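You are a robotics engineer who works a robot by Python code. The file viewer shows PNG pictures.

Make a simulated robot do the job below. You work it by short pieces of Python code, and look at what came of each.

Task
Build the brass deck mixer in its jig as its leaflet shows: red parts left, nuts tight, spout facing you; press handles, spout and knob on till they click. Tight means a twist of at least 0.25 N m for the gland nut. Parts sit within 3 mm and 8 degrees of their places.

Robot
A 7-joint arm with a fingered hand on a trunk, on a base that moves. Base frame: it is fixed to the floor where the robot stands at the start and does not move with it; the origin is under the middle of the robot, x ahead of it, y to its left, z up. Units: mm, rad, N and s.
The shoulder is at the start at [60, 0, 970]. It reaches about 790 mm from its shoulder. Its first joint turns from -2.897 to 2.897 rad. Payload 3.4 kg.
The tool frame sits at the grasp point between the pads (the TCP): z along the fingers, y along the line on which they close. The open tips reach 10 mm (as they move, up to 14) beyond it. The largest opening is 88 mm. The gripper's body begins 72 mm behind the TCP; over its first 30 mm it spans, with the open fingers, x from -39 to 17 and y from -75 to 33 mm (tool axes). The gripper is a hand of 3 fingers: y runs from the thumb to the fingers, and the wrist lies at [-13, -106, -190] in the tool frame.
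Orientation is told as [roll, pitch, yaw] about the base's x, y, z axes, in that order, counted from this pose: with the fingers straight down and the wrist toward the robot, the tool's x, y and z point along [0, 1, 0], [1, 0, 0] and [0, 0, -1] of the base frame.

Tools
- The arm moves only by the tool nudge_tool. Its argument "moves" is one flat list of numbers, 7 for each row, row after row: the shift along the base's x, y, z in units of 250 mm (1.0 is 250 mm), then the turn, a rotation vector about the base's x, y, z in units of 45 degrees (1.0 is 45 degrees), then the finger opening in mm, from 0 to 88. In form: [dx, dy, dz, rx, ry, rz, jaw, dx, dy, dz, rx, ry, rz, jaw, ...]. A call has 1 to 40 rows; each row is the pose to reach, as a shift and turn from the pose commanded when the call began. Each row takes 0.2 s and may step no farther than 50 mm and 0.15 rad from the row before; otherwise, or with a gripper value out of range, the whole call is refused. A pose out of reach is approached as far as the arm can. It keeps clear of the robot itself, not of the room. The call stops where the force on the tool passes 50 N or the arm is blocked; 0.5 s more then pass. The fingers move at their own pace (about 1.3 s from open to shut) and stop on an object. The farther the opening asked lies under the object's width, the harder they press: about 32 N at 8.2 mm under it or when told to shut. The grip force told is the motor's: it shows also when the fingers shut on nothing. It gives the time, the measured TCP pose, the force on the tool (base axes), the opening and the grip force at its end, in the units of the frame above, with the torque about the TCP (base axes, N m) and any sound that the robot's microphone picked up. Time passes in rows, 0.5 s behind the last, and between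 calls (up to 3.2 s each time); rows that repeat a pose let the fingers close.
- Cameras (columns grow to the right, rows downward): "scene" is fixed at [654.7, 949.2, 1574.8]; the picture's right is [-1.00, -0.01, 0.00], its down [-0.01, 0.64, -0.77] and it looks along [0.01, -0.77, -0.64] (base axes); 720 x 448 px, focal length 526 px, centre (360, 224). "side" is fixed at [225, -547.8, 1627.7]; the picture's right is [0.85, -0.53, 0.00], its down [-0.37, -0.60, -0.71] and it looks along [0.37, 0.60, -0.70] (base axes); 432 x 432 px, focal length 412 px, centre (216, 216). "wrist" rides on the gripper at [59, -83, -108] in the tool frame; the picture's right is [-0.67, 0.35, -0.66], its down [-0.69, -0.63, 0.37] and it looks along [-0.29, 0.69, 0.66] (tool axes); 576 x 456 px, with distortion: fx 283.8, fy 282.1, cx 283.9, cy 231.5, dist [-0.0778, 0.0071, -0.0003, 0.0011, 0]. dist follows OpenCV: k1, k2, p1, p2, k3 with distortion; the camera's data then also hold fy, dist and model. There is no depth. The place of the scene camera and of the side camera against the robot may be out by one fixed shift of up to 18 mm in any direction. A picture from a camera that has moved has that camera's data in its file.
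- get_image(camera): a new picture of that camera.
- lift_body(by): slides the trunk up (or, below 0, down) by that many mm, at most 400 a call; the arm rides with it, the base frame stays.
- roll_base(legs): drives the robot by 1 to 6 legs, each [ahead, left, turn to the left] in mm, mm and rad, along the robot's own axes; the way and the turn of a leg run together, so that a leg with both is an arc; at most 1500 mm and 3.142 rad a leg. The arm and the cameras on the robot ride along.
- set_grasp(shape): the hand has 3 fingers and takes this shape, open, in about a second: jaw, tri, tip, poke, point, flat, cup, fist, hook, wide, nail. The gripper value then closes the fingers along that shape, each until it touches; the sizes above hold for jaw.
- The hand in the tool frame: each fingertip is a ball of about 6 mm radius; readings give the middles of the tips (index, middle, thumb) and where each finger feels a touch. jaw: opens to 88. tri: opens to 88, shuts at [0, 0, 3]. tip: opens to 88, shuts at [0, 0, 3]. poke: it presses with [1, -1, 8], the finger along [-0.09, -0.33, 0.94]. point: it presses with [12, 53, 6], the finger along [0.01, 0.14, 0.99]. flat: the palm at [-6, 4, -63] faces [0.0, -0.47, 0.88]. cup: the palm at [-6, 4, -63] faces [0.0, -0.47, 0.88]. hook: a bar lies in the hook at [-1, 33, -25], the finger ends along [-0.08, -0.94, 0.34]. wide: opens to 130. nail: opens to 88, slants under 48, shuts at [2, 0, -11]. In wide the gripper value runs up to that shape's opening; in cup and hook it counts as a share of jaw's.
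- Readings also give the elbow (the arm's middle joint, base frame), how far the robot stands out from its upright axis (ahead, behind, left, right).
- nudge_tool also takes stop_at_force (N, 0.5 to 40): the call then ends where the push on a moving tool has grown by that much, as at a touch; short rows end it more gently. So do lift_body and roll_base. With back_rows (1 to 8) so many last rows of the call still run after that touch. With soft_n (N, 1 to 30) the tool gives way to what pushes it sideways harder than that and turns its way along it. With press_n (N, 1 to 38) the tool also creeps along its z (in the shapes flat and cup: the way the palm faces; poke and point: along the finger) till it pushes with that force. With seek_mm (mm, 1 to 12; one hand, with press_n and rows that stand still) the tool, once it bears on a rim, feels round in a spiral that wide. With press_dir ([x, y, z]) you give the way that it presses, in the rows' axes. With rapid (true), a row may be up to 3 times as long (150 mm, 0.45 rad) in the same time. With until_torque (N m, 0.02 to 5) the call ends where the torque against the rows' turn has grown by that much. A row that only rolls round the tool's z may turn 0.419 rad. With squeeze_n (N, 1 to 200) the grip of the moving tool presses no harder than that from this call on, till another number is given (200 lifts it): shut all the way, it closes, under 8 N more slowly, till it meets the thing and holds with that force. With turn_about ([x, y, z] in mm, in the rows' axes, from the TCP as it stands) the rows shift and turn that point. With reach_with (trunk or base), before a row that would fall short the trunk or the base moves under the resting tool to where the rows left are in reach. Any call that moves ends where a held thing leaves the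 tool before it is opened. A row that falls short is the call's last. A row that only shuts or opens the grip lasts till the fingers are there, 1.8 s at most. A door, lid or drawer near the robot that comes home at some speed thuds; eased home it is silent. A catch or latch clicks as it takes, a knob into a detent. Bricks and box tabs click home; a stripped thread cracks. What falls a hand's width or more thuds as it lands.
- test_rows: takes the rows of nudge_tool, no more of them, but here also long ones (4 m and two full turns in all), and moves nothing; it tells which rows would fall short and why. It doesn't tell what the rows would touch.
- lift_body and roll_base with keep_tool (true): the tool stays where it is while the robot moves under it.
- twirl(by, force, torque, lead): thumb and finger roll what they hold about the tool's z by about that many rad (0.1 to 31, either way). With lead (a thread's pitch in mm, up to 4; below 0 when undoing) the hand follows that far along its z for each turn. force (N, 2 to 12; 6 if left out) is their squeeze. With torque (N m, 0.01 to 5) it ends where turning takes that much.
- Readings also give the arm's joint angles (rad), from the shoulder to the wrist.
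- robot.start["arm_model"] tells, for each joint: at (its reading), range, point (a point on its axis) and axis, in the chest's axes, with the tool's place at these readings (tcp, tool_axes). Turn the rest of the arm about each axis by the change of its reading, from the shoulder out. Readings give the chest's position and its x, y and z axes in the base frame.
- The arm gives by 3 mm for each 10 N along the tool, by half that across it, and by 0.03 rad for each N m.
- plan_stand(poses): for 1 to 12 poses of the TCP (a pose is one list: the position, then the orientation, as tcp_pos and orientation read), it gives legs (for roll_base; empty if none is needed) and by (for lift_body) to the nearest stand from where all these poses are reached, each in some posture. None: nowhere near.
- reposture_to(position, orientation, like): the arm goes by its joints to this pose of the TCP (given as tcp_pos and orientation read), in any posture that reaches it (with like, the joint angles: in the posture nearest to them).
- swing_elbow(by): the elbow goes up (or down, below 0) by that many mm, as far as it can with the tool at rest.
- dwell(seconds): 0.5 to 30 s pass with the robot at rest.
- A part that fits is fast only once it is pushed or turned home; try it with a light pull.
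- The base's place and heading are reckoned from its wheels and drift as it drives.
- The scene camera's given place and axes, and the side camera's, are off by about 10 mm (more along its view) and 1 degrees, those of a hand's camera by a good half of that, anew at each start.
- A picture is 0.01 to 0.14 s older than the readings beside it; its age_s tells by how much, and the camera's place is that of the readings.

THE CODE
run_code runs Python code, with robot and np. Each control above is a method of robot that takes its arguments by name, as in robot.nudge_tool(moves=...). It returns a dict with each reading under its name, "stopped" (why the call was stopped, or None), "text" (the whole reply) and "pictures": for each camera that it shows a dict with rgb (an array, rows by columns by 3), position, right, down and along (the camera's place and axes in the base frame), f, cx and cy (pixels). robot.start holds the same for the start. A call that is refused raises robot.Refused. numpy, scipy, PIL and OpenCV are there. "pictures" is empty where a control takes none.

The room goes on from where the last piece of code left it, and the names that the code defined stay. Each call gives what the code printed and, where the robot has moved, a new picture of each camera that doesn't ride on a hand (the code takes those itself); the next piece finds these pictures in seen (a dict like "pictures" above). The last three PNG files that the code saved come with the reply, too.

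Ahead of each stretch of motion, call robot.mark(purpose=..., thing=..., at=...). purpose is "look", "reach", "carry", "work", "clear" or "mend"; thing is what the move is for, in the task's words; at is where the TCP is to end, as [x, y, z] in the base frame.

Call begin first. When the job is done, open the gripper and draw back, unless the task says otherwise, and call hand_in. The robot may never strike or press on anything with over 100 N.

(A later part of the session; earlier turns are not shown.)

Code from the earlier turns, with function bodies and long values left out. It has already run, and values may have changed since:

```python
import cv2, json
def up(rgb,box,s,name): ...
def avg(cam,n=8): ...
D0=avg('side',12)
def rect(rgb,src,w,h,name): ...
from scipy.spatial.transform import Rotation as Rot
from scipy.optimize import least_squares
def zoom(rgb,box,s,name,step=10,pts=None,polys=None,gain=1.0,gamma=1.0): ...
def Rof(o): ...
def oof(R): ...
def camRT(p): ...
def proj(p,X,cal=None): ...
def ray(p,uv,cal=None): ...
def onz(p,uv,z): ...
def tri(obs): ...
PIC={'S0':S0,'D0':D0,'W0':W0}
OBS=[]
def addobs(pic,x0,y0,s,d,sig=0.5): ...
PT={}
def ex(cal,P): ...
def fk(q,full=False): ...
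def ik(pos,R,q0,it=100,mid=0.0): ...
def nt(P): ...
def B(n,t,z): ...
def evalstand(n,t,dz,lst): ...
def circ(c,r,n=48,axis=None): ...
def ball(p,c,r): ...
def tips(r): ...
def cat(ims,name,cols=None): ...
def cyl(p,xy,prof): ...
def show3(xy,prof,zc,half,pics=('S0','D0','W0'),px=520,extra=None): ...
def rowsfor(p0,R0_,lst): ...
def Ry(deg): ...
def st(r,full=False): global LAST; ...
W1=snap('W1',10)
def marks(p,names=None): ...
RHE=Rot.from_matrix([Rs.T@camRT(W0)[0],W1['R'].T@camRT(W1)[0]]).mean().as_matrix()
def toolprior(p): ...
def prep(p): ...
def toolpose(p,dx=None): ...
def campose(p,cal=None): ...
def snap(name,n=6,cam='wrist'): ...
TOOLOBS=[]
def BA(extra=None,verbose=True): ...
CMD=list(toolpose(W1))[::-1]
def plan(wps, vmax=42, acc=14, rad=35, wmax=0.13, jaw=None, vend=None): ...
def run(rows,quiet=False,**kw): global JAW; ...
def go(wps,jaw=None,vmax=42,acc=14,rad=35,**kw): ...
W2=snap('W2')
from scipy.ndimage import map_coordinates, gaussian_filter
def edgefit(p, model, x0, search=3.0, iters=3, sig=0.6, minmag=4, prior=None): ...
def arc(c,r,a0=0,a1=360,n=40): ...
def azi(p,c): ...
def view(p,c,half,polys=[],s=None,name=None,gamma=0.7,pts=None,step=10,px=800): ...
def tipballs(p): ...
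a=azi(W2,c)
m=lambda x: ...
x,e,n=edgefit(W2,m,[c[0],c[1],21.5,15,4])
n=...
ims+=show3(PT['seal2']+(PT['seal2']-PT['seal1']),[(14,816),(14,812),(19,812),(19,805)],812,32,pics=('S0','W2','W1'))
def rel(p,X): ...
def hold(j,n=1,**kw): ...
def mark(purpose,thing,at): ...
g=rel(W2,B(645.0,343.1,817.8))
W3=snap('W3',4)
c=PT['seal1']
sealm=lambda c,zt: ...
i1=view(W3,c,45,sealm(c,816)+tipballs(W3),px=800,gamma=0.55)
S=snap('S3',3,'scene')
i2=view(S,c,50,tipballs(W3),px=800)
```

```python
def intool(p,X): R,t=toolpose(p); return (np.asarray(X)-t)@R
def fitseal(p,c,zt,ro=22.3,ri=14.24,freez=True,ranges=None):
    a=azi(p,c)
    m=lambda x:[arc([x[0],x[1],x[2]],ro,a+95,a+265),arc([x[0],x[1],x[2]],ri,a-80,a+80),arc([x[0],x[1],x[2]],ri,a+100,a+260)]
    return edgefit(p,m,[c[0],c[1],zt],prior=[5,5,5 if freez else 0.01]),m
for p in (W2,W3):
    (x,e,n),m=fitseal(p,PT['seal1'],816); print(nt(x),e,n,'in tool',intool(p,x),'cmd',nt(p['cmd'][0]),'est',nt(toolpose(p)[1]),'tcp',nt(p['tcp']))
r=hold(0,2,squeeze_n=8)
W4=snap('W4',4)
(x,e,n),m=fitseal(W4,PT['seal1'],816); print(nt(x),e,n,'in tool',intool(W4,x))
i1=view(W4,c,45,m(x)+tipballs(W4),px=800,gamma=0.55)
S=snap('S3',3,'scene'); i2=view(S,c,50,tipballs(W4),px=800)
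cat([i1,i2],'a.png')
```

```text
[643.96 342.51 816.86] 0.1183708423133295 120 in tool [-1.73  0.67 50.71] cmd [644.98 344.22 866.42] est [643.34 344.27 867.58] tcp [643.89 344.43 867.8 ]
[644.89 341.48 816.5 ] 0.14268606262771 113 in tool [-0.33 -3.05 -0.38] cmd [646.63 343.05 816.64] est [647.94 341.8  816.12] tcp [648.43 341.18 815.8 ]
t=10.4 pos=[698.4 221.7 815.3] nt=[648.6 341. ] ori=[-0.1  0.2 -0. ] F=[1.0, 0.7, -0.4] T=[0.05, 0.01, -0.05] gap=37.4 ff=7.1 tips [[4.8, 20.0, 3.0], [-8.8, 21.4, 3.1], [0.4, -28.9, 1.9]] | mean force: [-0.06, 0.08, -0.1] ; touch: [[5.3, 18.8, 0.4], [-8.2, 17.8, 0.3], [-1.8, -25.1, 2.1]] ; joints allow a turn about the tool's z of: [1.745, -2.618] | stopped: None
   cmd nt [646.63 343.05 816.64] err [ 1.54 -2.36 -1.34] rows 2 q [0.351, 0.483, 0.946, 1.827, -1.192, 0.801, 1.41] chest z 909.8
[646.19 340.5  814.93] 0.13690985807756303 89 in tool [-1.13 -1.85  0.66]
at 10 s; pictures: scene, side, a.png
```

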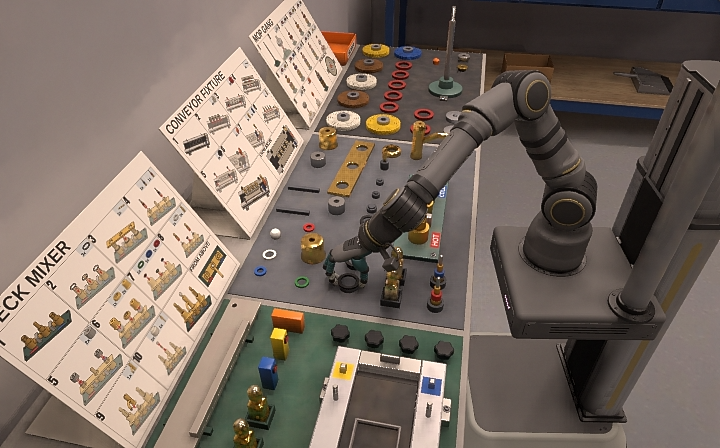

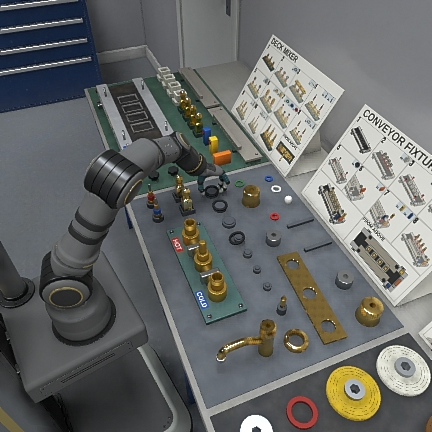

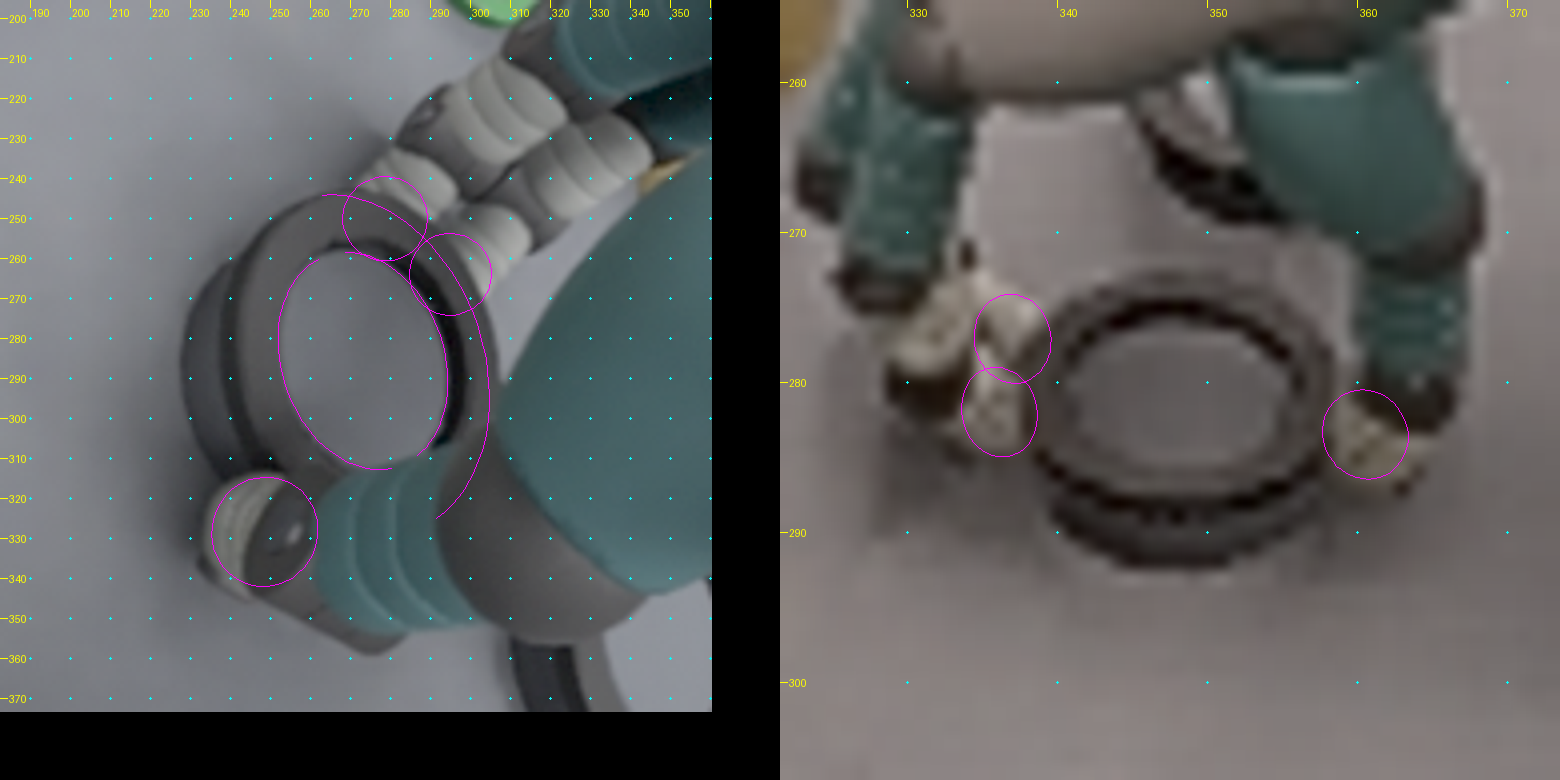

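```python
def ring_arcs(x,spec,a):
    # x: centre of top face (3), tilt about x,y ; spec: list of (r,dz,a0,a1)
    Q=Rot.from_rotvec([x[3],x[4],0]).as_matrix()
    return [np.asarray(x[:3])+arc([0,0,dz],r,a+a0,a+a1)@Q.T for r,dz,a0,a1 in spec]
def fitring(p,c,spec,prior=(5,5,5,.3,.3),search=3,iters=4,tilt=(0,0)):
    a=azi(p,c); m=lambda x:ring_arcs(x,spec,a)
    x,e,n=edgefit(p,m,list(c)+list(tilt),prior=prior,search=search,iters=iters,minmag=2.5)
    R,t=toolpose(p); nz=Rot.from_rotvec([x[3],x[4],0]).apply([0,0,1.])
    print('fit nt',nt(x[:3]),'normal(nt)',np.degrees(nt(nz)[:2]),'in tool',intool(p,x[:3]),'res %.2f n %d'%(e,n))
    return x,m(x)
sp=[(22,0,110,235),(15.5,0,115,235),(15.5,0,-70,20),(22,0,-80,20)]
x3,m3=fitring(W3,B(644.9,341.5,816.5),sp,search=2)
x4,m4=fitring(W4,B(644.9,341.5,818.5),sp,search=2.5)
cat([view(W3,c,32,m3,px=800,gamma=0.45),view(W4,c,32,m4,px=800,gamma=0.45)],'a.png')
D=snap('D3',3,'side'); 
cat([view(D,c,50,[],px=700),view(D0,c,50,[],px=700)],'b.png')
```

```text
fit nt [644.34 341.89 818.  ] normal(nt) [ 0.7  -0.72] in tool [ 0.08 -3.6  -1.88] res 0.15 n 142
fit nt [645.65 340.39 817.67] normal(nt) [-3.85 -2.92] in tool [-1.26 -2.4  -2.08] res 0.18 n 151
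at 10 s; pictures: a.png, b.png
```

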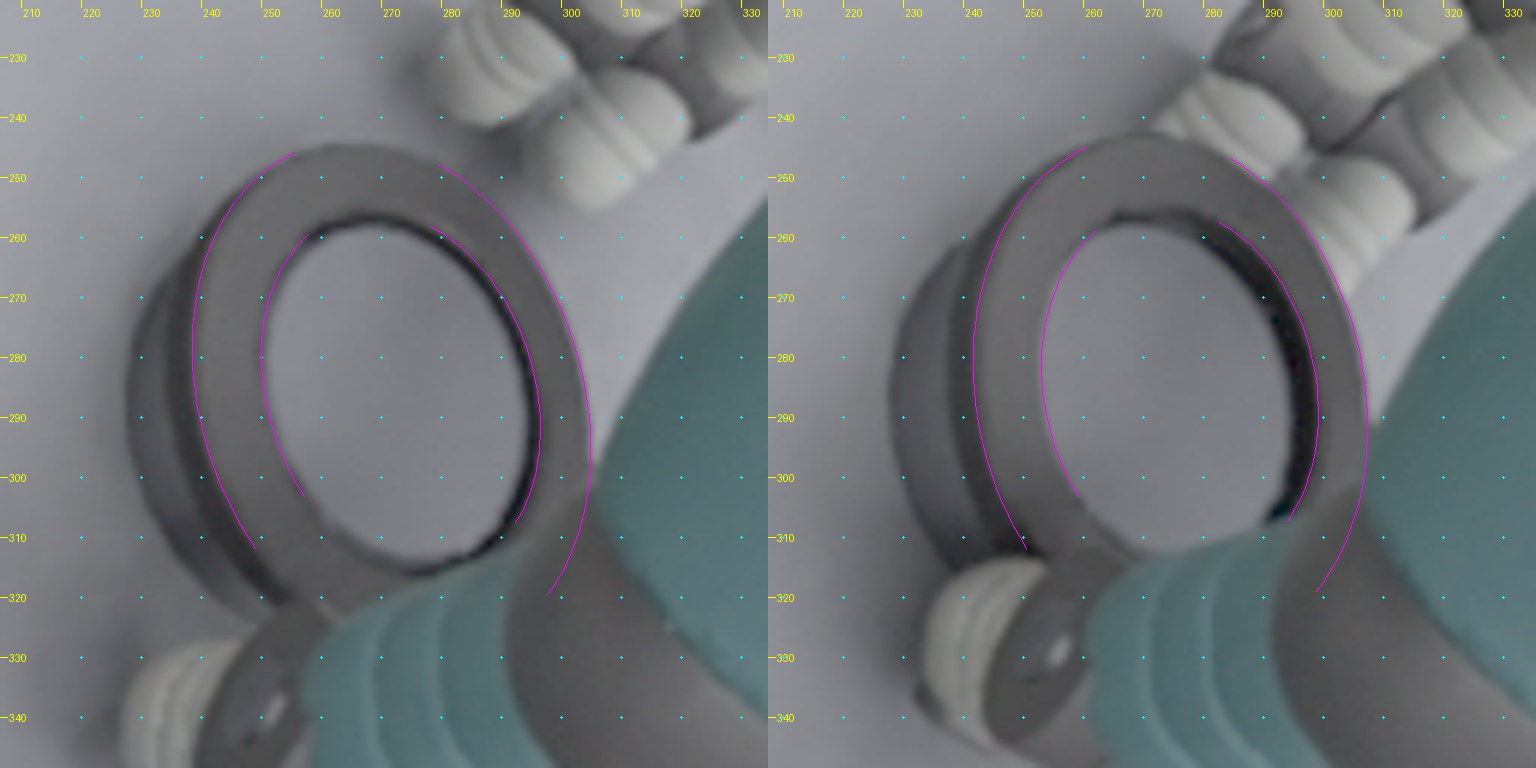

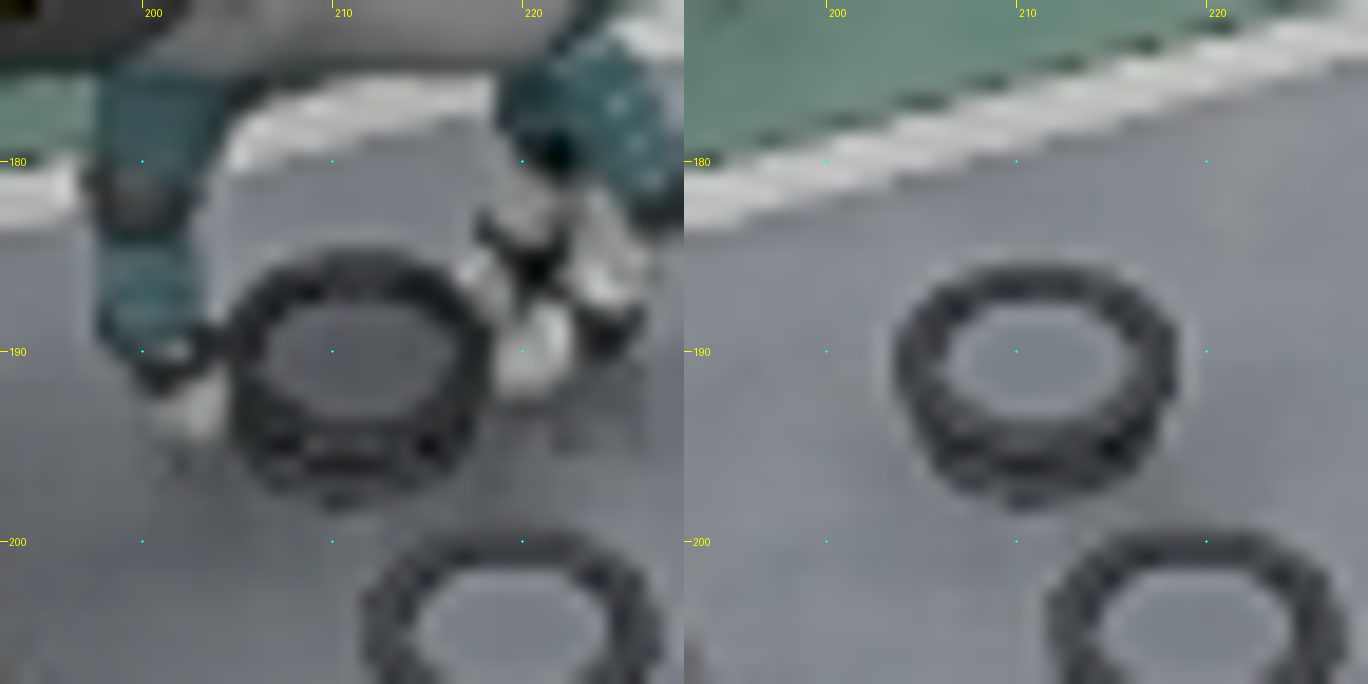

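```python
hotc=PT['hot'].copy()
tgt=B(nt(hotc)[0]+2.4,nt(hotc)[1]+1.3,897)
mark('carry','black seal',[tgt[0],tgt[1],851])
r=go([(CMD[0]+[0,0,25],None,10),(B(630,315,912),None,45),(tgt+[0,0,12],None,20),(tgt,)],vmax=36,acc=10)
W5=snap('W5')
for k in ('W0','W1','W2','W3','W4','W5'):
    p=PIC[k]; Rc,tc=camRT(p); print(k,(tc-p['tcp'])@p['R'],np.degrees(Rot.from_matrix(RHE.T@p['R'].T@Rc).as_rotvec()))
zoom(W5['rgb'],(0,0,576,456),3,'a.png',step=20,pts=marks(W5),gamma=0.7)
```

```text
t=13.3 pos=[550.3  88.6 896.7] nt=[526.2 183.9] ori=[-0.1  0.1 -0. ] F=[1.0, -0.3, 0.1] T=[0.02, -0.02, 0.03] gap=25.6 ff=8.3 tips [[4.8, 13.8, 2.7], [-8.3, 13.5, 1.8], [-0.8, -23.2, 2.0]] | touch: [[4.9, 19.7, -13.9], -, [-1.4, -20.4, -0.8]] ; joints allow a turn about the tool's z of: [0.0, -3.142] | stopped: None
   cmd nt [526.04 184.65 897.  ] err [-0.   -0.72 -0.3 ] rows 11 q [0.45, -0.569, 0.459, 2.396, 0.201, 0.635, 0.084] chest z 909.8
W0 [  61.39  -84.05 -106.75] [-0.01  0.13 -0.01]
W1 [  59.55  -85.86 -107.14] [ 0.01 -0.13  0.01]
W2 [  58.76  -83.88 -107.47] [-0.08  0.03  0.03]
W3 [  60.26  -83.97 -108.64] [-0.01  0.01  0.03]
W4 [  60.37  -84.18 -108.41] [0.03 0.09 0.02]
W5 [  58.52  -82.93 -108.78] [-0.11  0.04  0.02]
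at 13 s; pictures: scene, side, a.png
```

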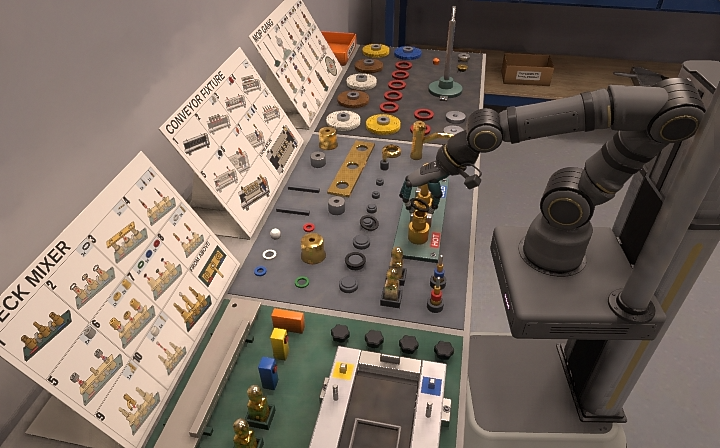

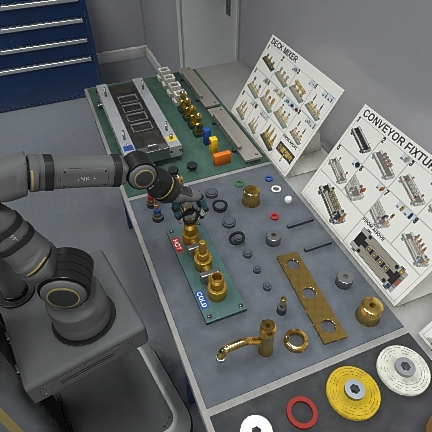

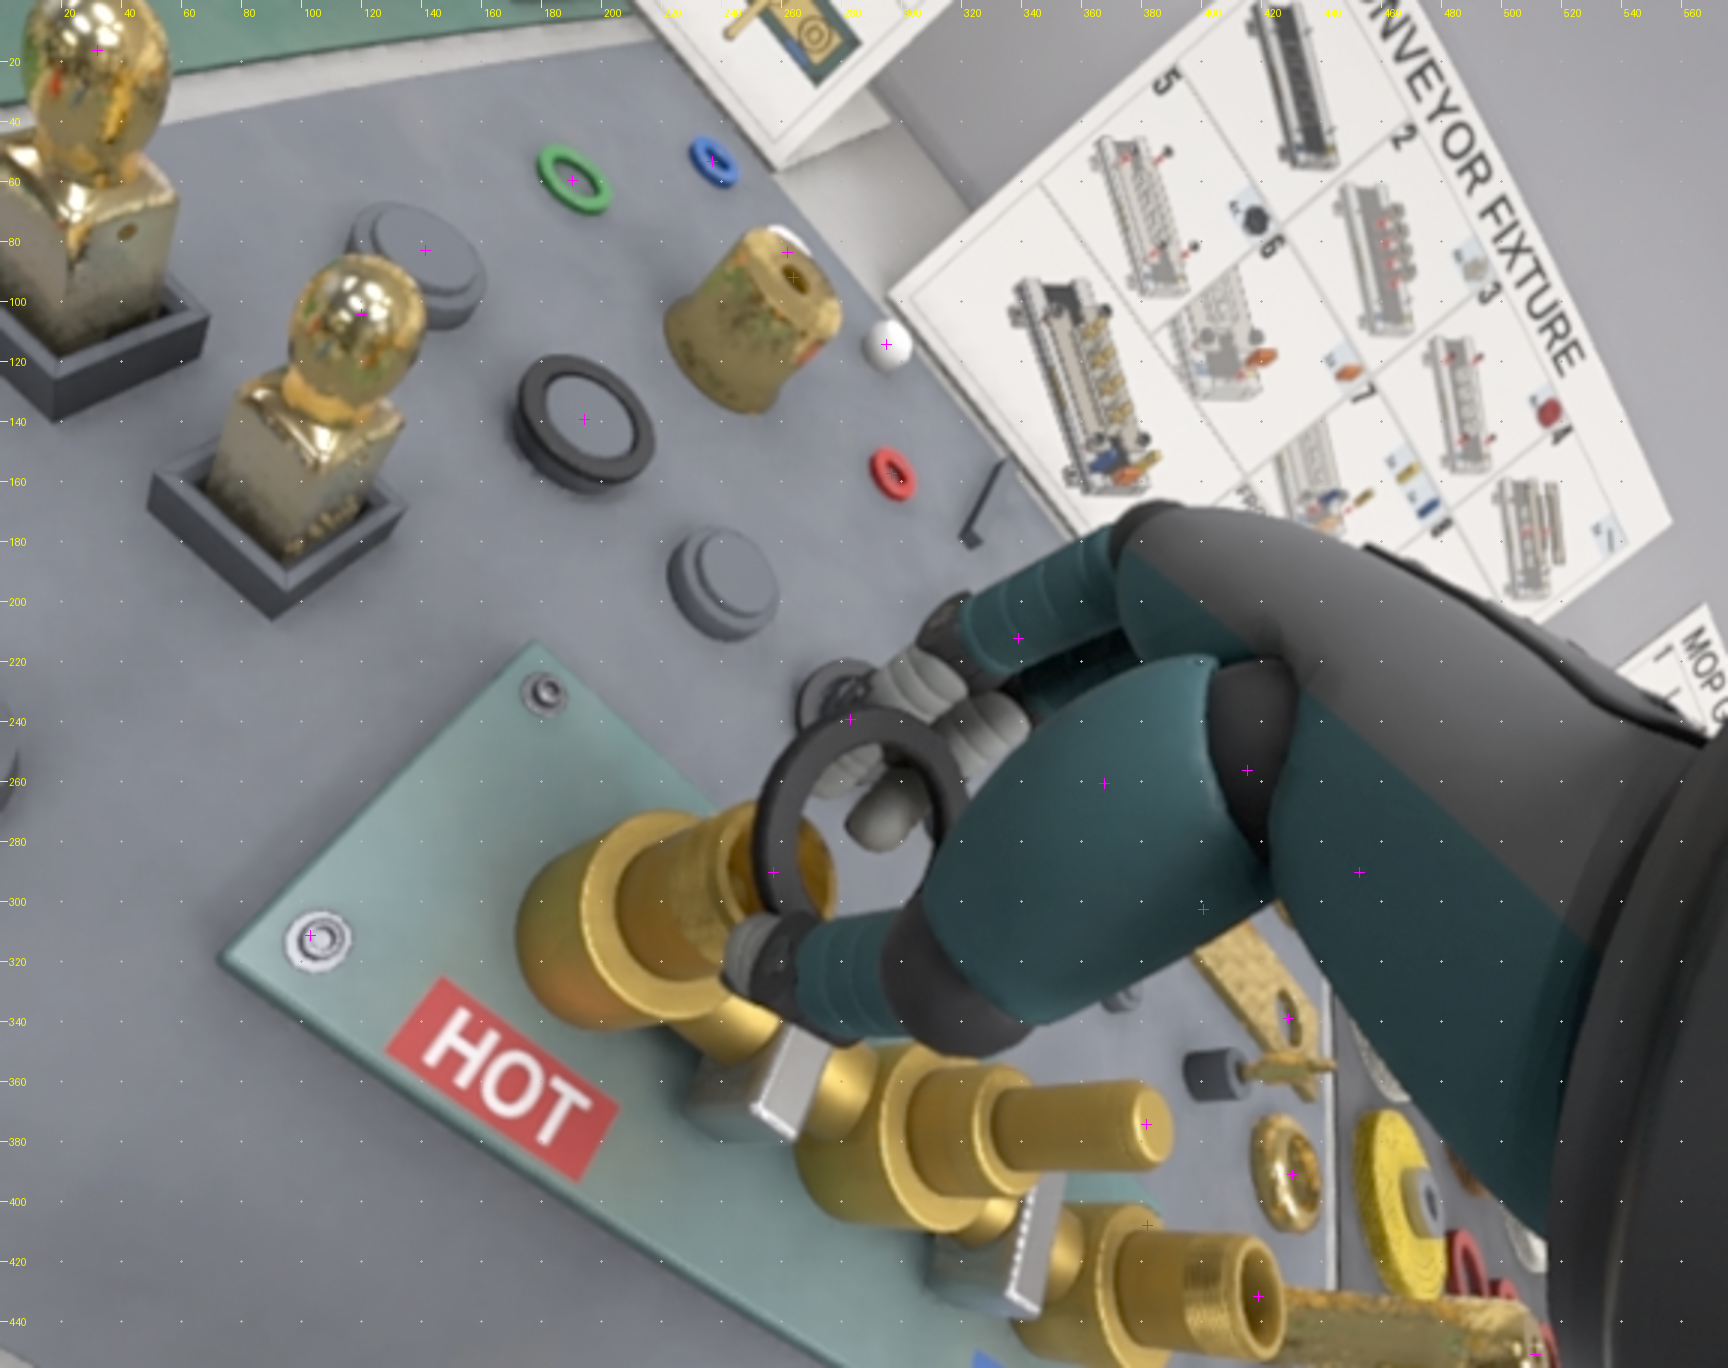

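```python
R,t=toolpose(W5)
c5=t+R@np.array([-1,-1,-9.])
sp=[(22,0,100,200),(15.5,0,110,215),(15.5,0,-60,10),(22,0,-70,0),(22,-4,-70,10)]
x5,m5=fitring(W5,c5,sp,search=5,iters=6,tilt=(-0.05,-0.3))
view(W5,c5,40,m5+tipballs(W5),px=900,gamma=0.5,name='a.png')
S=snap('S3',3,'scene');D=snap('D3',3,'side')
full=ring_arcs(x5,[(22,0,0,360),(15.5,0,0,360)],0)
cat([view(S,c5,45,full,px=750),view(D,c5,45,full,px=750)],'b.png')
# jig profile check
zs=847.2
def jigm(dn=0,dt=0,dz=0):
    o=B(dn,dt,dz); L=[]
    for k in('hot','cold'):
        c=PT[k]*[1,1,0]+o; L+=[circ(c+[0,0,z],r) for r,z in [(13.5,883.3),(11.2,883.3),(15,881),(15,zs),(22,zs),(22,816)]]
    c=PT['mid']*[1,1,0]+o; L+=[circ(c+[0,0,z],r) for r,z in [(8,904.3),(9,865),(15,865),(15,zs),(22,zs)]]
    return L
zoom(W5['rgb'],(160,255,440,456),6,'c.png',polys=[proj(W5,L) for L in jigm()],gamma=0.7)
```

```text
fit nt [526.39 182.01 905.05] normal(nt) [-19.62  -9.14] in tool [-1.59  0.27 -7.96] res 0.11 n 107
at 13 s; pictures: a.png, b.png, c.png
```

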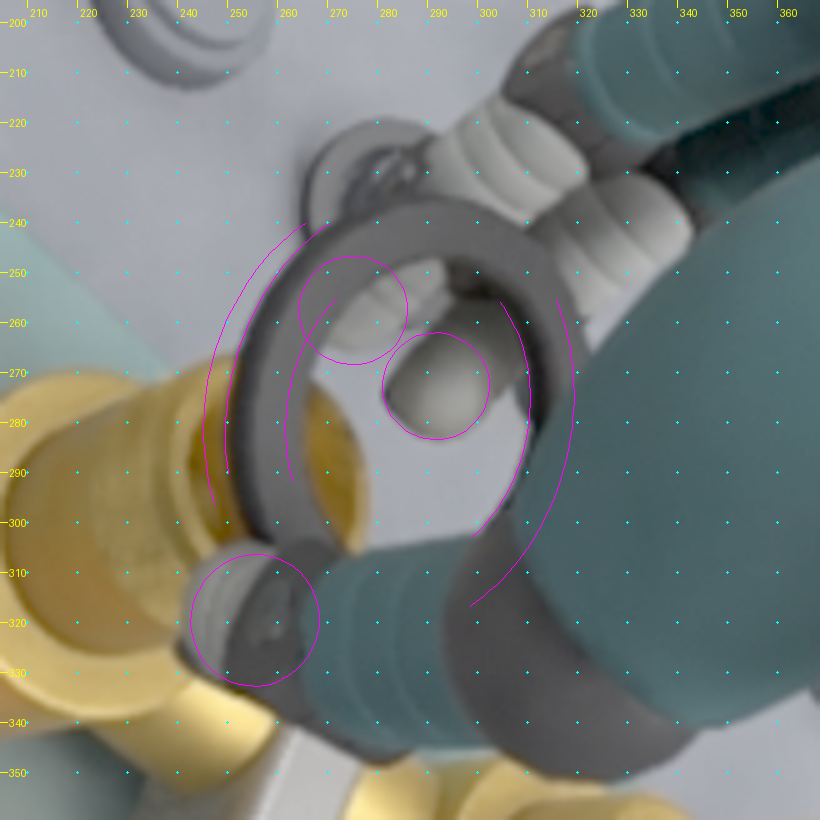

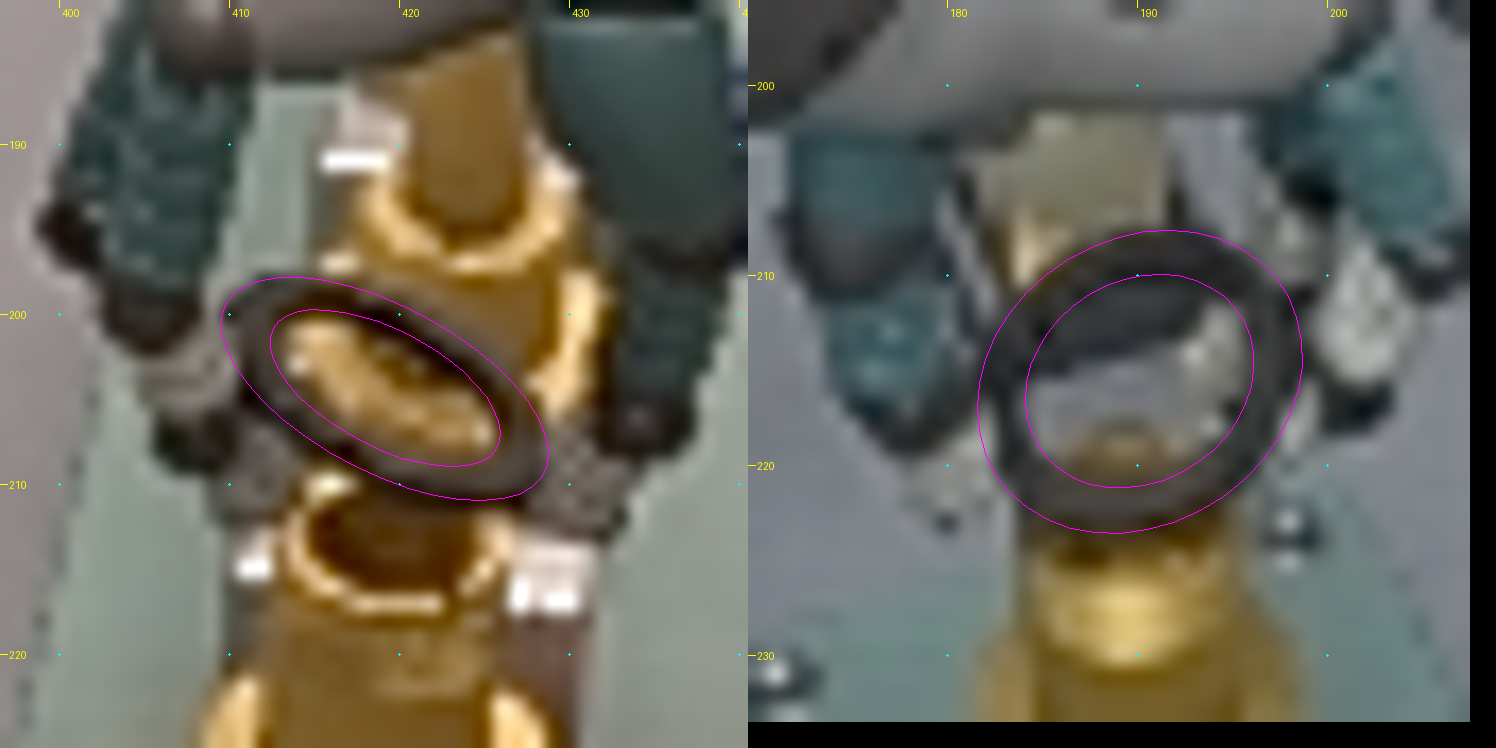

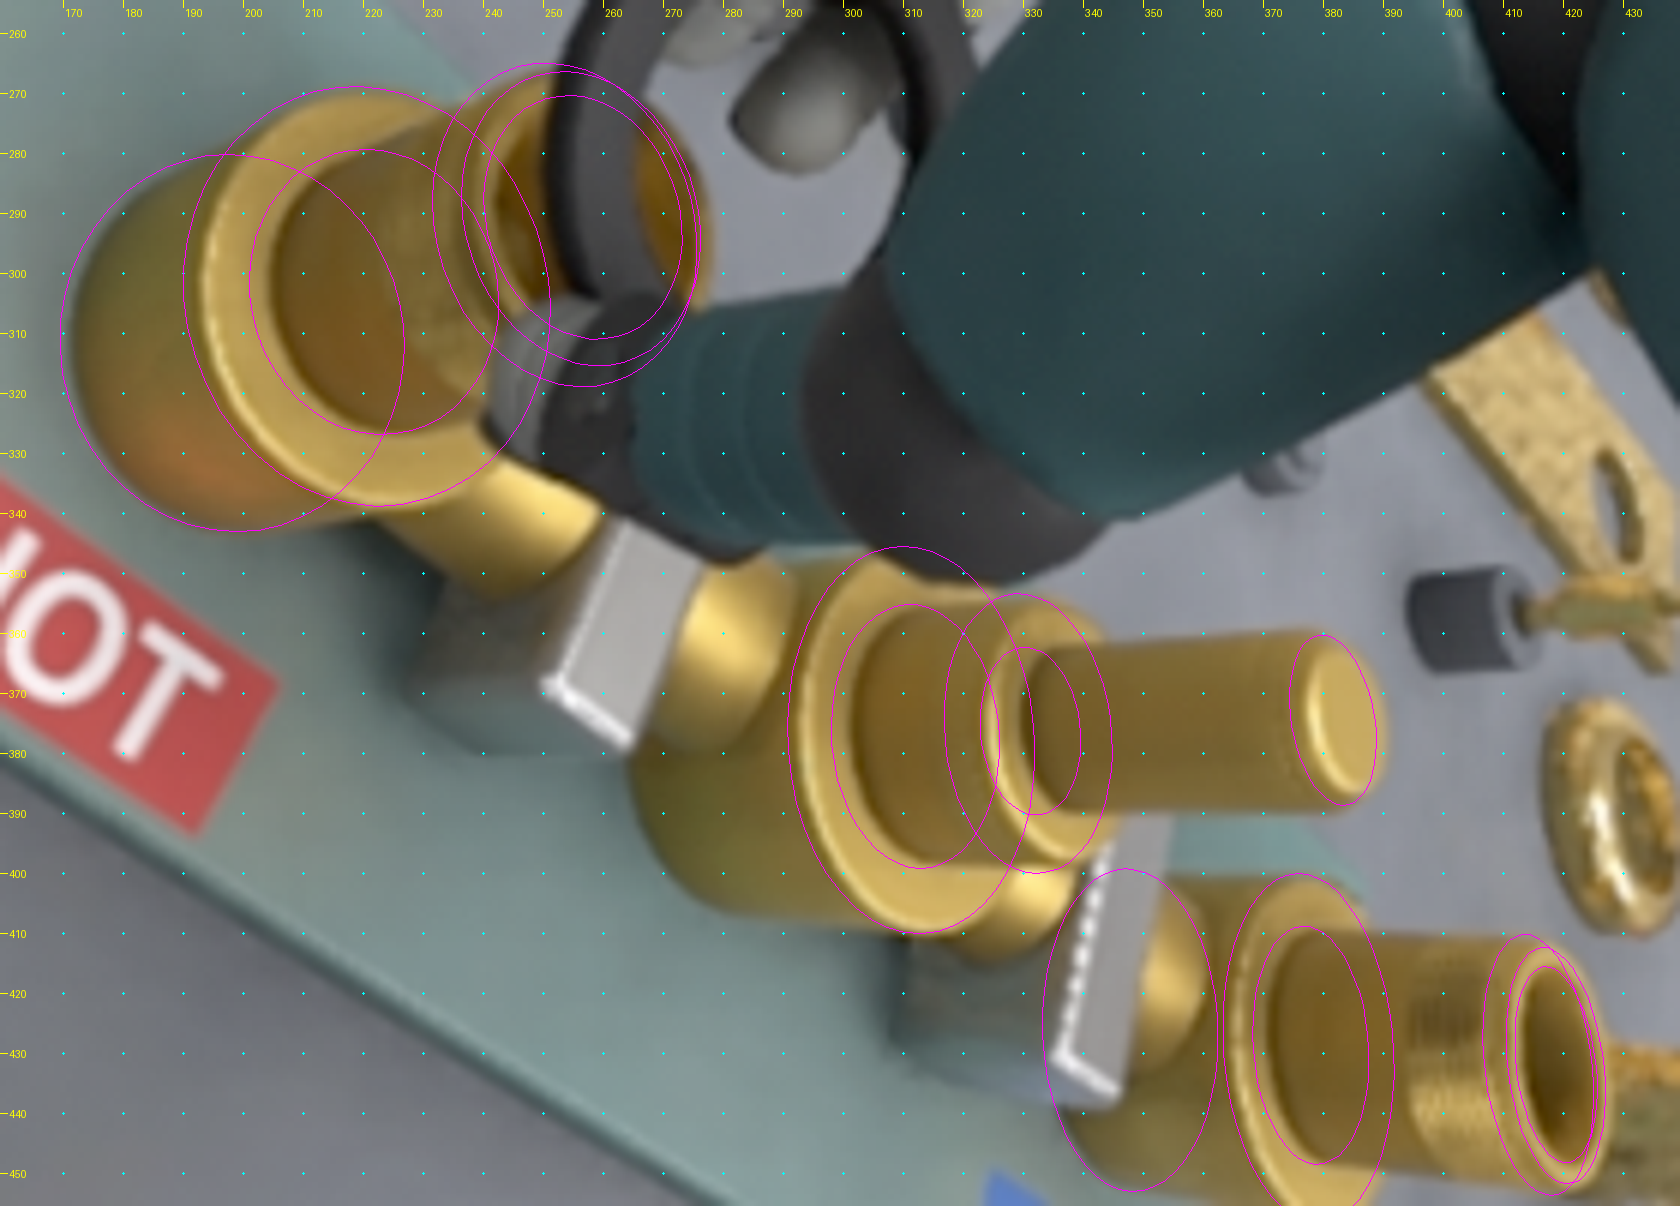

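```python
addobs('W5',0,0,3,dict(shf=(319,941),shb=(546,692),green=(574,178),blue=(714,162),red=(893,474),knob=(888,345),shB=(795,279),seal2=(588,415),ph3=(1290,1017)),0.5)
addobs('D0',140,165,6,dict(shb=(351,352)),0.35)
OBS.extend([('W5','mid',np.array([382.7,374.6]),0.5),('W5','cold',np.array([419.5,432.]),0.5),('W5','hot',np.array([259.0,290.7]),0.7)])
s=BA(ex)
for n in ('hot','mid','cold','shf','shb','scf','scb'): print(n,nt(PT[n]))
print('tool',nt(toolpose(W5)[1]))
m_=nt(PT['mid']); tgt=rel(W5,B(m_[0]+3,m_[1]+1.7,918))
mark('mend','black seal (tilted in the fingers) onto the centre post',[tgt[0],tgt[1],876])
r=go([(CMD[0]+[0,0,26],None,18),(tgt+[0,0,5],None,10),(tgt,)],vmax=25,acc=7)
W6=snap('W6')
zoom(W6['rgb'],(140,200,420,420),5,'a.png',polys=[proj(W6,L) for L in jigm()+tipballs(W6)],gamma=0.7)
```

```text
cost 21.5 269
scene [-0.2 -4.4 -5.4] [-0.2  -0.56 -0.37]
side [ 2.3 12.1  6.4] [-0.19  0.11  0.59]
wrist [ 0.   1.4 -0.5] [-0.2   0.8  -0.28]
cam in tool [  58.19  -84.21 -107.82]
W0 [1.26 0.9  0.05] [-0.09 -0.07 -0.08]
W1 [ 0.04 -0.21 -0.03] [0.01 0.02 0.03]
W2 [-0.02 -0.16  0.15] [ 0.04 -0.01 -0.03]
W5 [-0.08  0.35 -0.14] [-0.02  0.03 -0.  ]
hot [523.59 182.91 883.68]
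mid [523.12  92.98 904.54]
cold [522.95   3.43 883.61]
shf [485.74 230.87 817.16]
shb [561.73 230.8  817.48]
scf [484.54 -44.76 817.15]
scb [560.1  -45.08 817.  ]
tool [525.97 183.92 896.94]
t=15.3 pos=[534.1  -0.3 915.4] nt=[525.8  93.6] ori=[-0.1  0.1 -0. ] F=[0.1, -0.3, 0.3] T=[0.01, -0.03, -0.02] gap=25.6 ff=7.8 tips [[4.8, 13.8, 2.7], [-8.3, 13.5, 1.8], [0.3, -22.5, 1.6]] | touch: [[5.2, 19.7, -14.7], -, [0.1, -20.7, -1.6]] ; joints allow a turn about the tool's z of: [0.175, -2.793] | stopped: None
   cmd nt [526.19  95.41 918.06] err [-0.67 -1.74 -2.66] rows 7 q [0.41, -0.562, 0.093, 2.377, 0.204, 0.695, -0.25] chest z 909.8
at 15 s; pictures: scene, side, a.png
```

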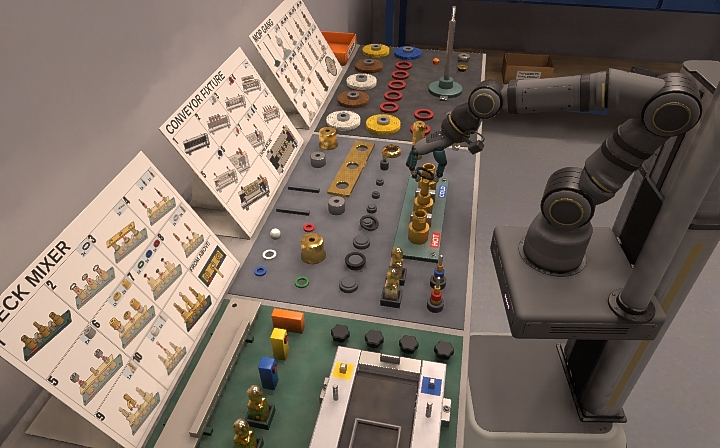

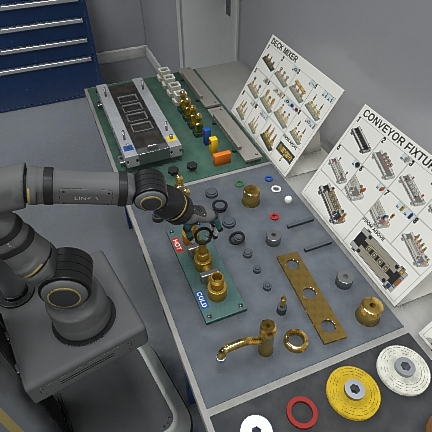

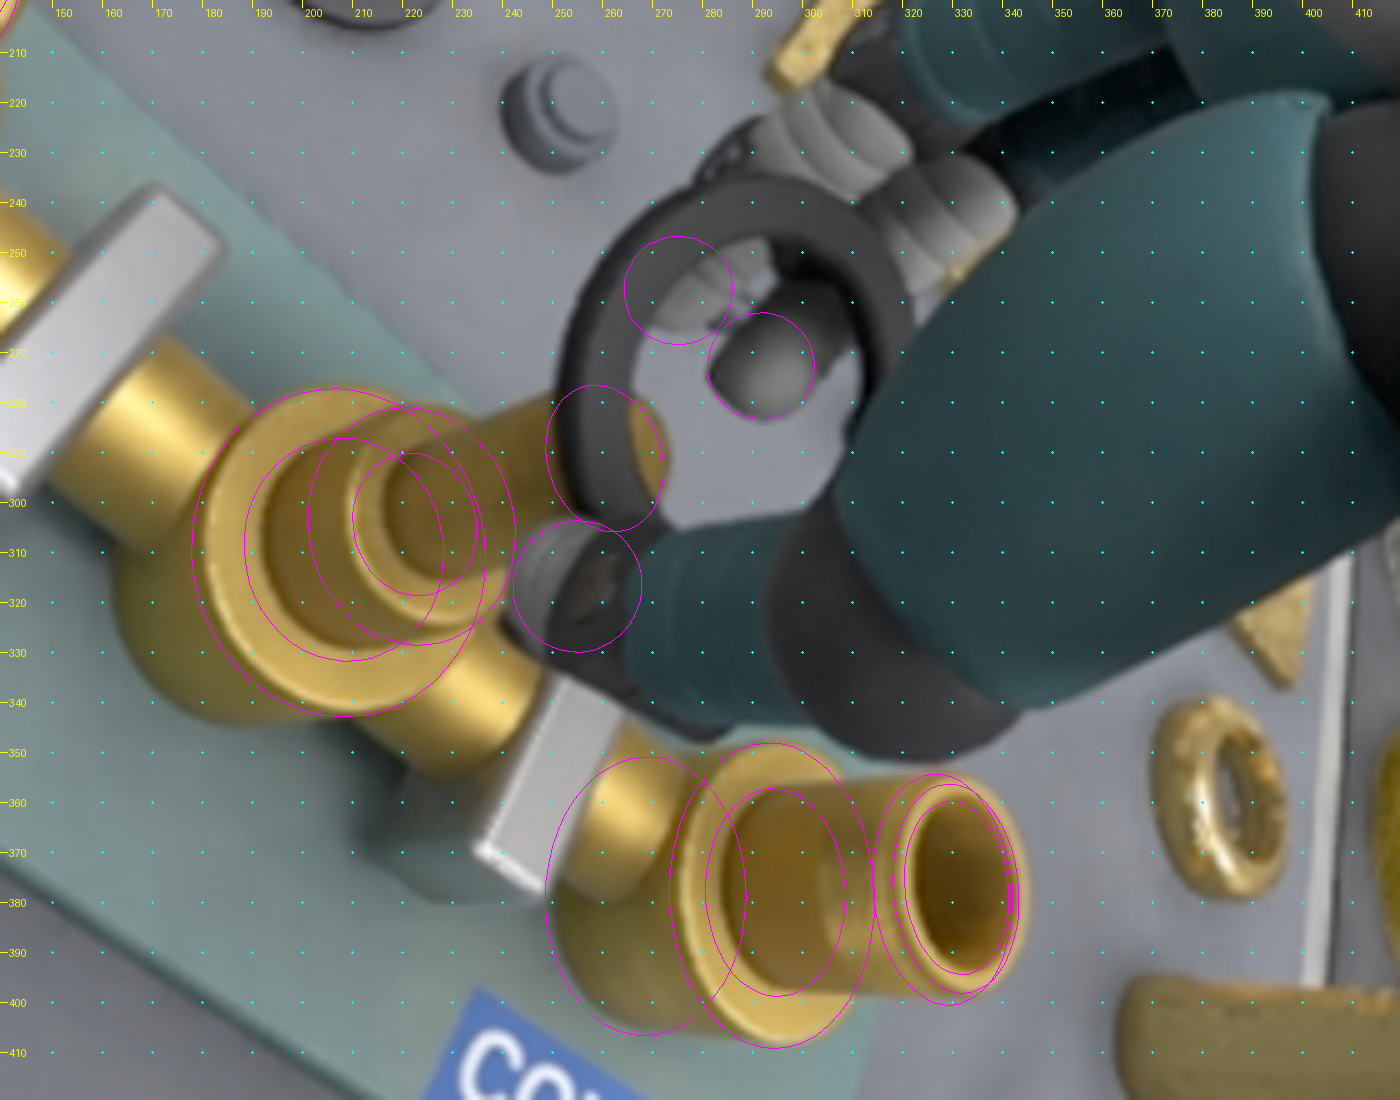

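```python
def edges_for(p,curves,search,sig=0.6,minmag=3,mask=None):
    key='sm%.1f'%sig
    if key not in p:
        from scipy.ndimage import spline_filter
        p[key]=np.stack([spline_filter(gaussian_filter(p['flt'][...,c],sig),3) for c in range(3)],-1)
    img=p[key]; E=[]
    for C in curves:
        uv=proj(p,C); tg=np.gradient(uv,axis=0); nr=np.stack([tg[:,1],-tg[:,0]],1); nr/=np.linalg.norm(nr,axis=1)[:,None]+1e-9
        d=np.arange(-search,search+0.01,0.125); S=uv[:,None,:]+nr[:,None,:]*d[None,:,None]
        v=np.stack([map_coordinates(img[...,c],[S[...,1],S[...,0]],order=3,mode='nearest',prefilter=False) for c in range(3)],-1)
        g=np.linalg.norm(np.gradient(v,0.125,axis=1),axis=-1)
        pk=np.zeros_like(g,bool); pk[:,1:-1]=(g[:,1:-1]>=g[:,:-2])&(g[:,1:-1]>=g[:,2:])
        sc=g*pk*np.exp(-0.5*(d/search)**2); j=np.argmax(sc,1); ii=np.arange(len(j))
        ok=(sc[ii,j]>0)&(g[ii,j]>minmag)&(uv[:,0]>2)&(uv[:,1]>2)&(uv[:,0]<img.shape[1]-3)&(uv[:,1]<img.shape[0]-3)
        if p['cam']=='wrist': ok&=~handmask(p,uv)
        if mask is not None: ok&=~mask(uv)
        E.append((ok,S[ii,j],nr))
    return E
from matplotlib.path import Path as MPath
```

```text
Traceback (most recent call last):
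  File "code23", line 20, in <module>
    from matplotlib.path import Path as MPath
ModuleNotFoundError: No module named 'matplotlib'
at 15 s; pictures: none, as the robot has not moved
```

```python
def handmask(p,uv):
    if 'hm' not in p:
        m=np.zeros((456,576),np.uint8)
        cv2.fillPoly(m,[np.int32([(300,205),(375,163),(420,168),(576,235),(576,456),(512,456),(512,415),(425,305),(345,350),(320,360),(292,348),(290,320),(303,295),(312,272),(340,240),(325,235)])],1)
        R,t=toolpose(p); T=[proj(p,t+R@x) for x in p['tips']]
        cv2.line(m,tuple(np.int32(T[2]+[3,0])),(315,325),1,40)
        cv2.line(m,tuple(np.int32(T[0])),(320,210),1,26); cv2.line(m,tuple(np.int32(T[1])),(340,228),1,26)
        p['hm']=m
    u=np.clip(np.round(uv).astype(int),0,[575,455]); return p['hm'][u[:,1],u[:,0]]>0
def jigarcs(p,o,D_,which=('hot','mid','cold'),parts=None):
    rp,zsh,rb,ztop,rs,zst,rbody,zj=D_; L=[]
    for k in which:
        c=JC[k]+np.asarray(o); a=azi(p,c); Z=lambda z:c+[0,0,z]
        L.append(arc(Z(zsh),rp,a-70,a+70,30))
        L+= [arc(Z(zsh-1),rbody,a+85,a+110,8),arc(Z(zsh-1),rbody,a-110,a-85,8)]
        if k=='mid':
            L.append(arc(Z(zst),rs,a-70,a+70,20))
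        else: L.append(arc(Z(ztop),rb,0,360,60))
    return L
cm=(PT['hot']+PT['cold'])/2*[1,1,0]; ax=(PT['hot']-PT['cold'])*[1,1,0]; print(np.linalg.norm(ax)); ax/=np.linalg.norm(ax)
JC={'hot':cm+90*ax,'mid':cm,'cold':cm-90*ax}
pics=[(W1,('mid','cold')),(W5,('hot','mid','cold')),(W6,('mid','cold'))]
x=np.concatenate([[14.3,848.7,10.7,883.6,8.7,867.5,22,816],np.zeros(9)])
for it,se in enumerate((3,2.5,2,1.5)):
    E=[edges_for(p,jigarcs(p,x[8+3*i:11+3*i],x[:8],w),se) for i,(p,w) in enumerate(pics)]
    def res(x):
        r=[]
        for i,(p,w) in enumerate(pics):
            r+=[((proj(p,C)-e[1])*e[2]).sum(1)[e[0]] for C,e in zip(jigarcs(p,x[8+3*i:11+3*i],x[:8],w),E[i])]
        r.append(x[8:]*0.5); r.append([x[7]-816,(x[3]-883.6)*5])
        return np.concatenate(r)
    s=least_squares(res,x,loss='cauchy',f_scale=0.4); x=s.x
print(x[:8],[nt(x[8+3*i:11+3*i]) for i in range(3)],np.median(np.abs(s.fun)))
JD=x[:8].copy()
zoom(W6['rgb'],(150,260,360,420),7,'a.png',polys=[proj(W6,L) for L in jigarcs(W6,x[14:17],JD)],gamma=0.7,step=0)
print('mid post in tool',intool(W6,JC['mid']+x[14:17]+[0,0,904.5]))
```

```text
179.4802785417274
[ 14.78 848.59  11.49 883.6    9.01 869.88  21.89 816.  ] [array([-0.07, -0.62,  0.7 ]), array([ 0.36, -0.94, -0.39]), array([ 1.15, -0.76,  0.08])] 0.12767708730395816
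mid post in tool [-1.68 -1.63 11.17]
at 15 s; pictures: a.png
```

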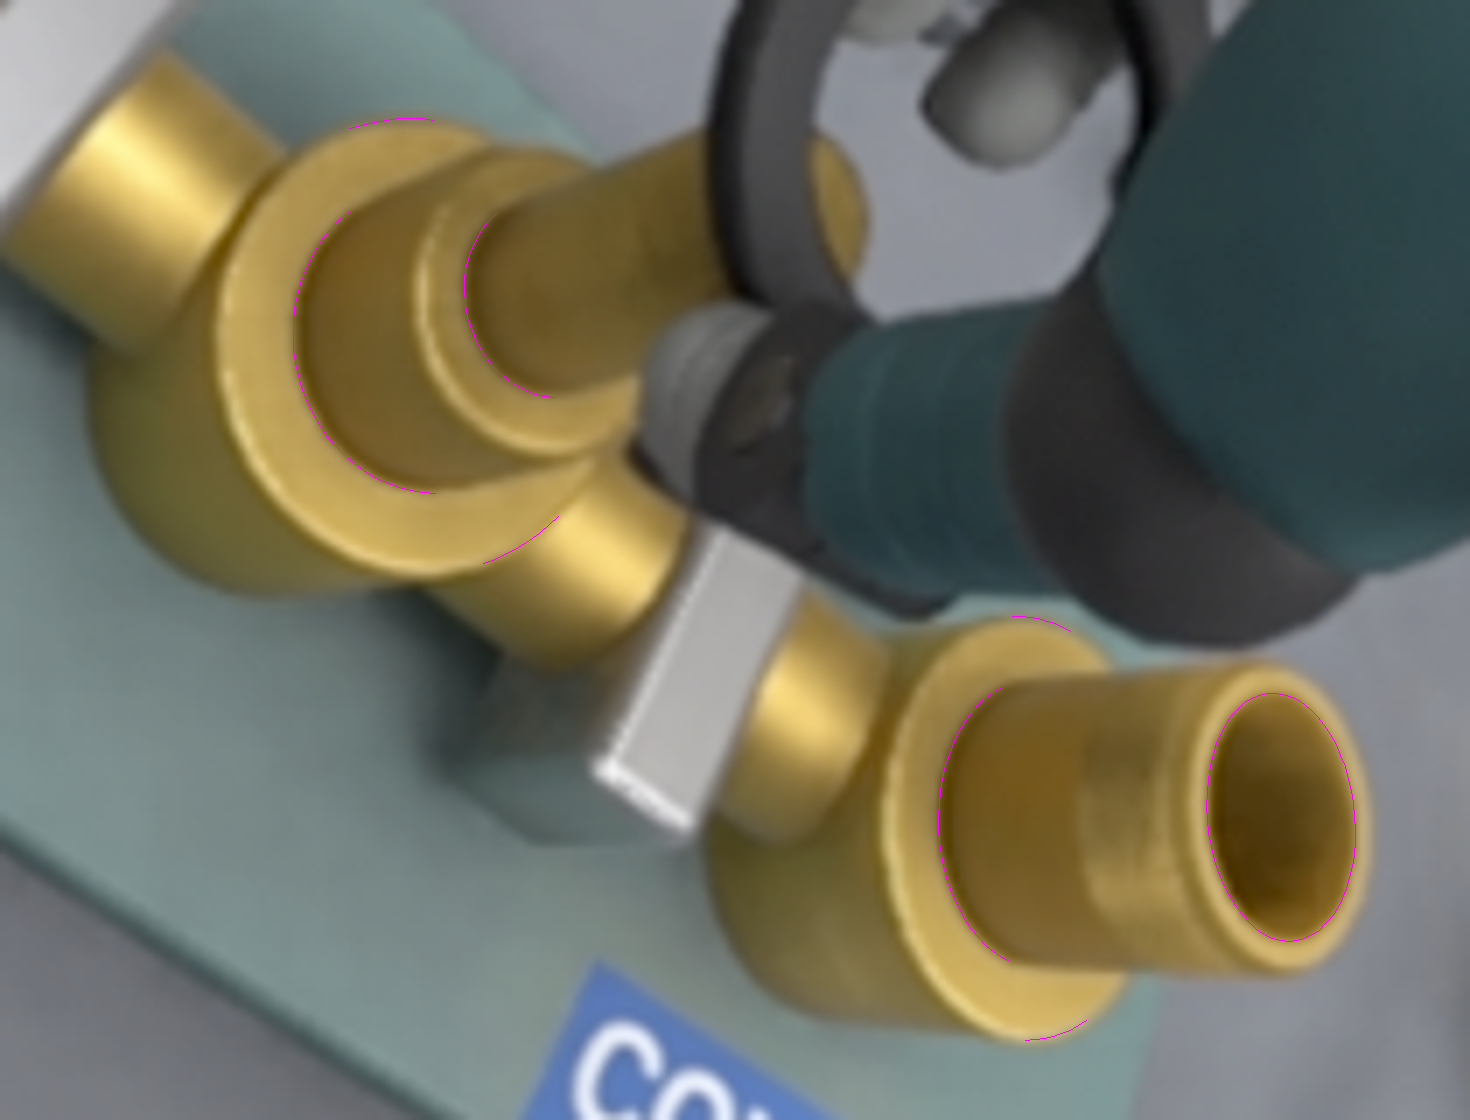

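```python
g=CMD[0]+B(0.5,0,-36)
r=go([(g,)],vmax=12,acc=5,stop_at_force=4)
W7=snap('W7',3)
view(W7,JC['mid']+[0,0,875],48,tipballs(W7),px=800,name='a.png')
```

```text
t=17.4 pos=[536.5  -0.8 881.7] nt=[528.3  93.5] ori=[-0.1  0.1 -0. ] F=[-0.1, 0.6, 0.4] T=[0.0, 0.0, -0.03] gap=25.5 ff=7.9 tips [[4.8, 13.8, 2.7], [-8.3, 13.5, 1.8], [0.3, -22.5, 1.6]] | touch: [[4.5, 20.8, -15.1], -, [-0.2, -19.8, -1.5]] ; joints allow a turn about the tool's z of: [0.175, -2.793] | stopped: None
   cmd nt [526.69  95.41 882.06] err [ 1.24 -2.15 -0.36] rows 5 q [0.394, -0.522, 0.093, 2.461, 0.216, 0.569, -0.264] chest z 909.8
at 17 s; pictures: scene, side, a.png
```

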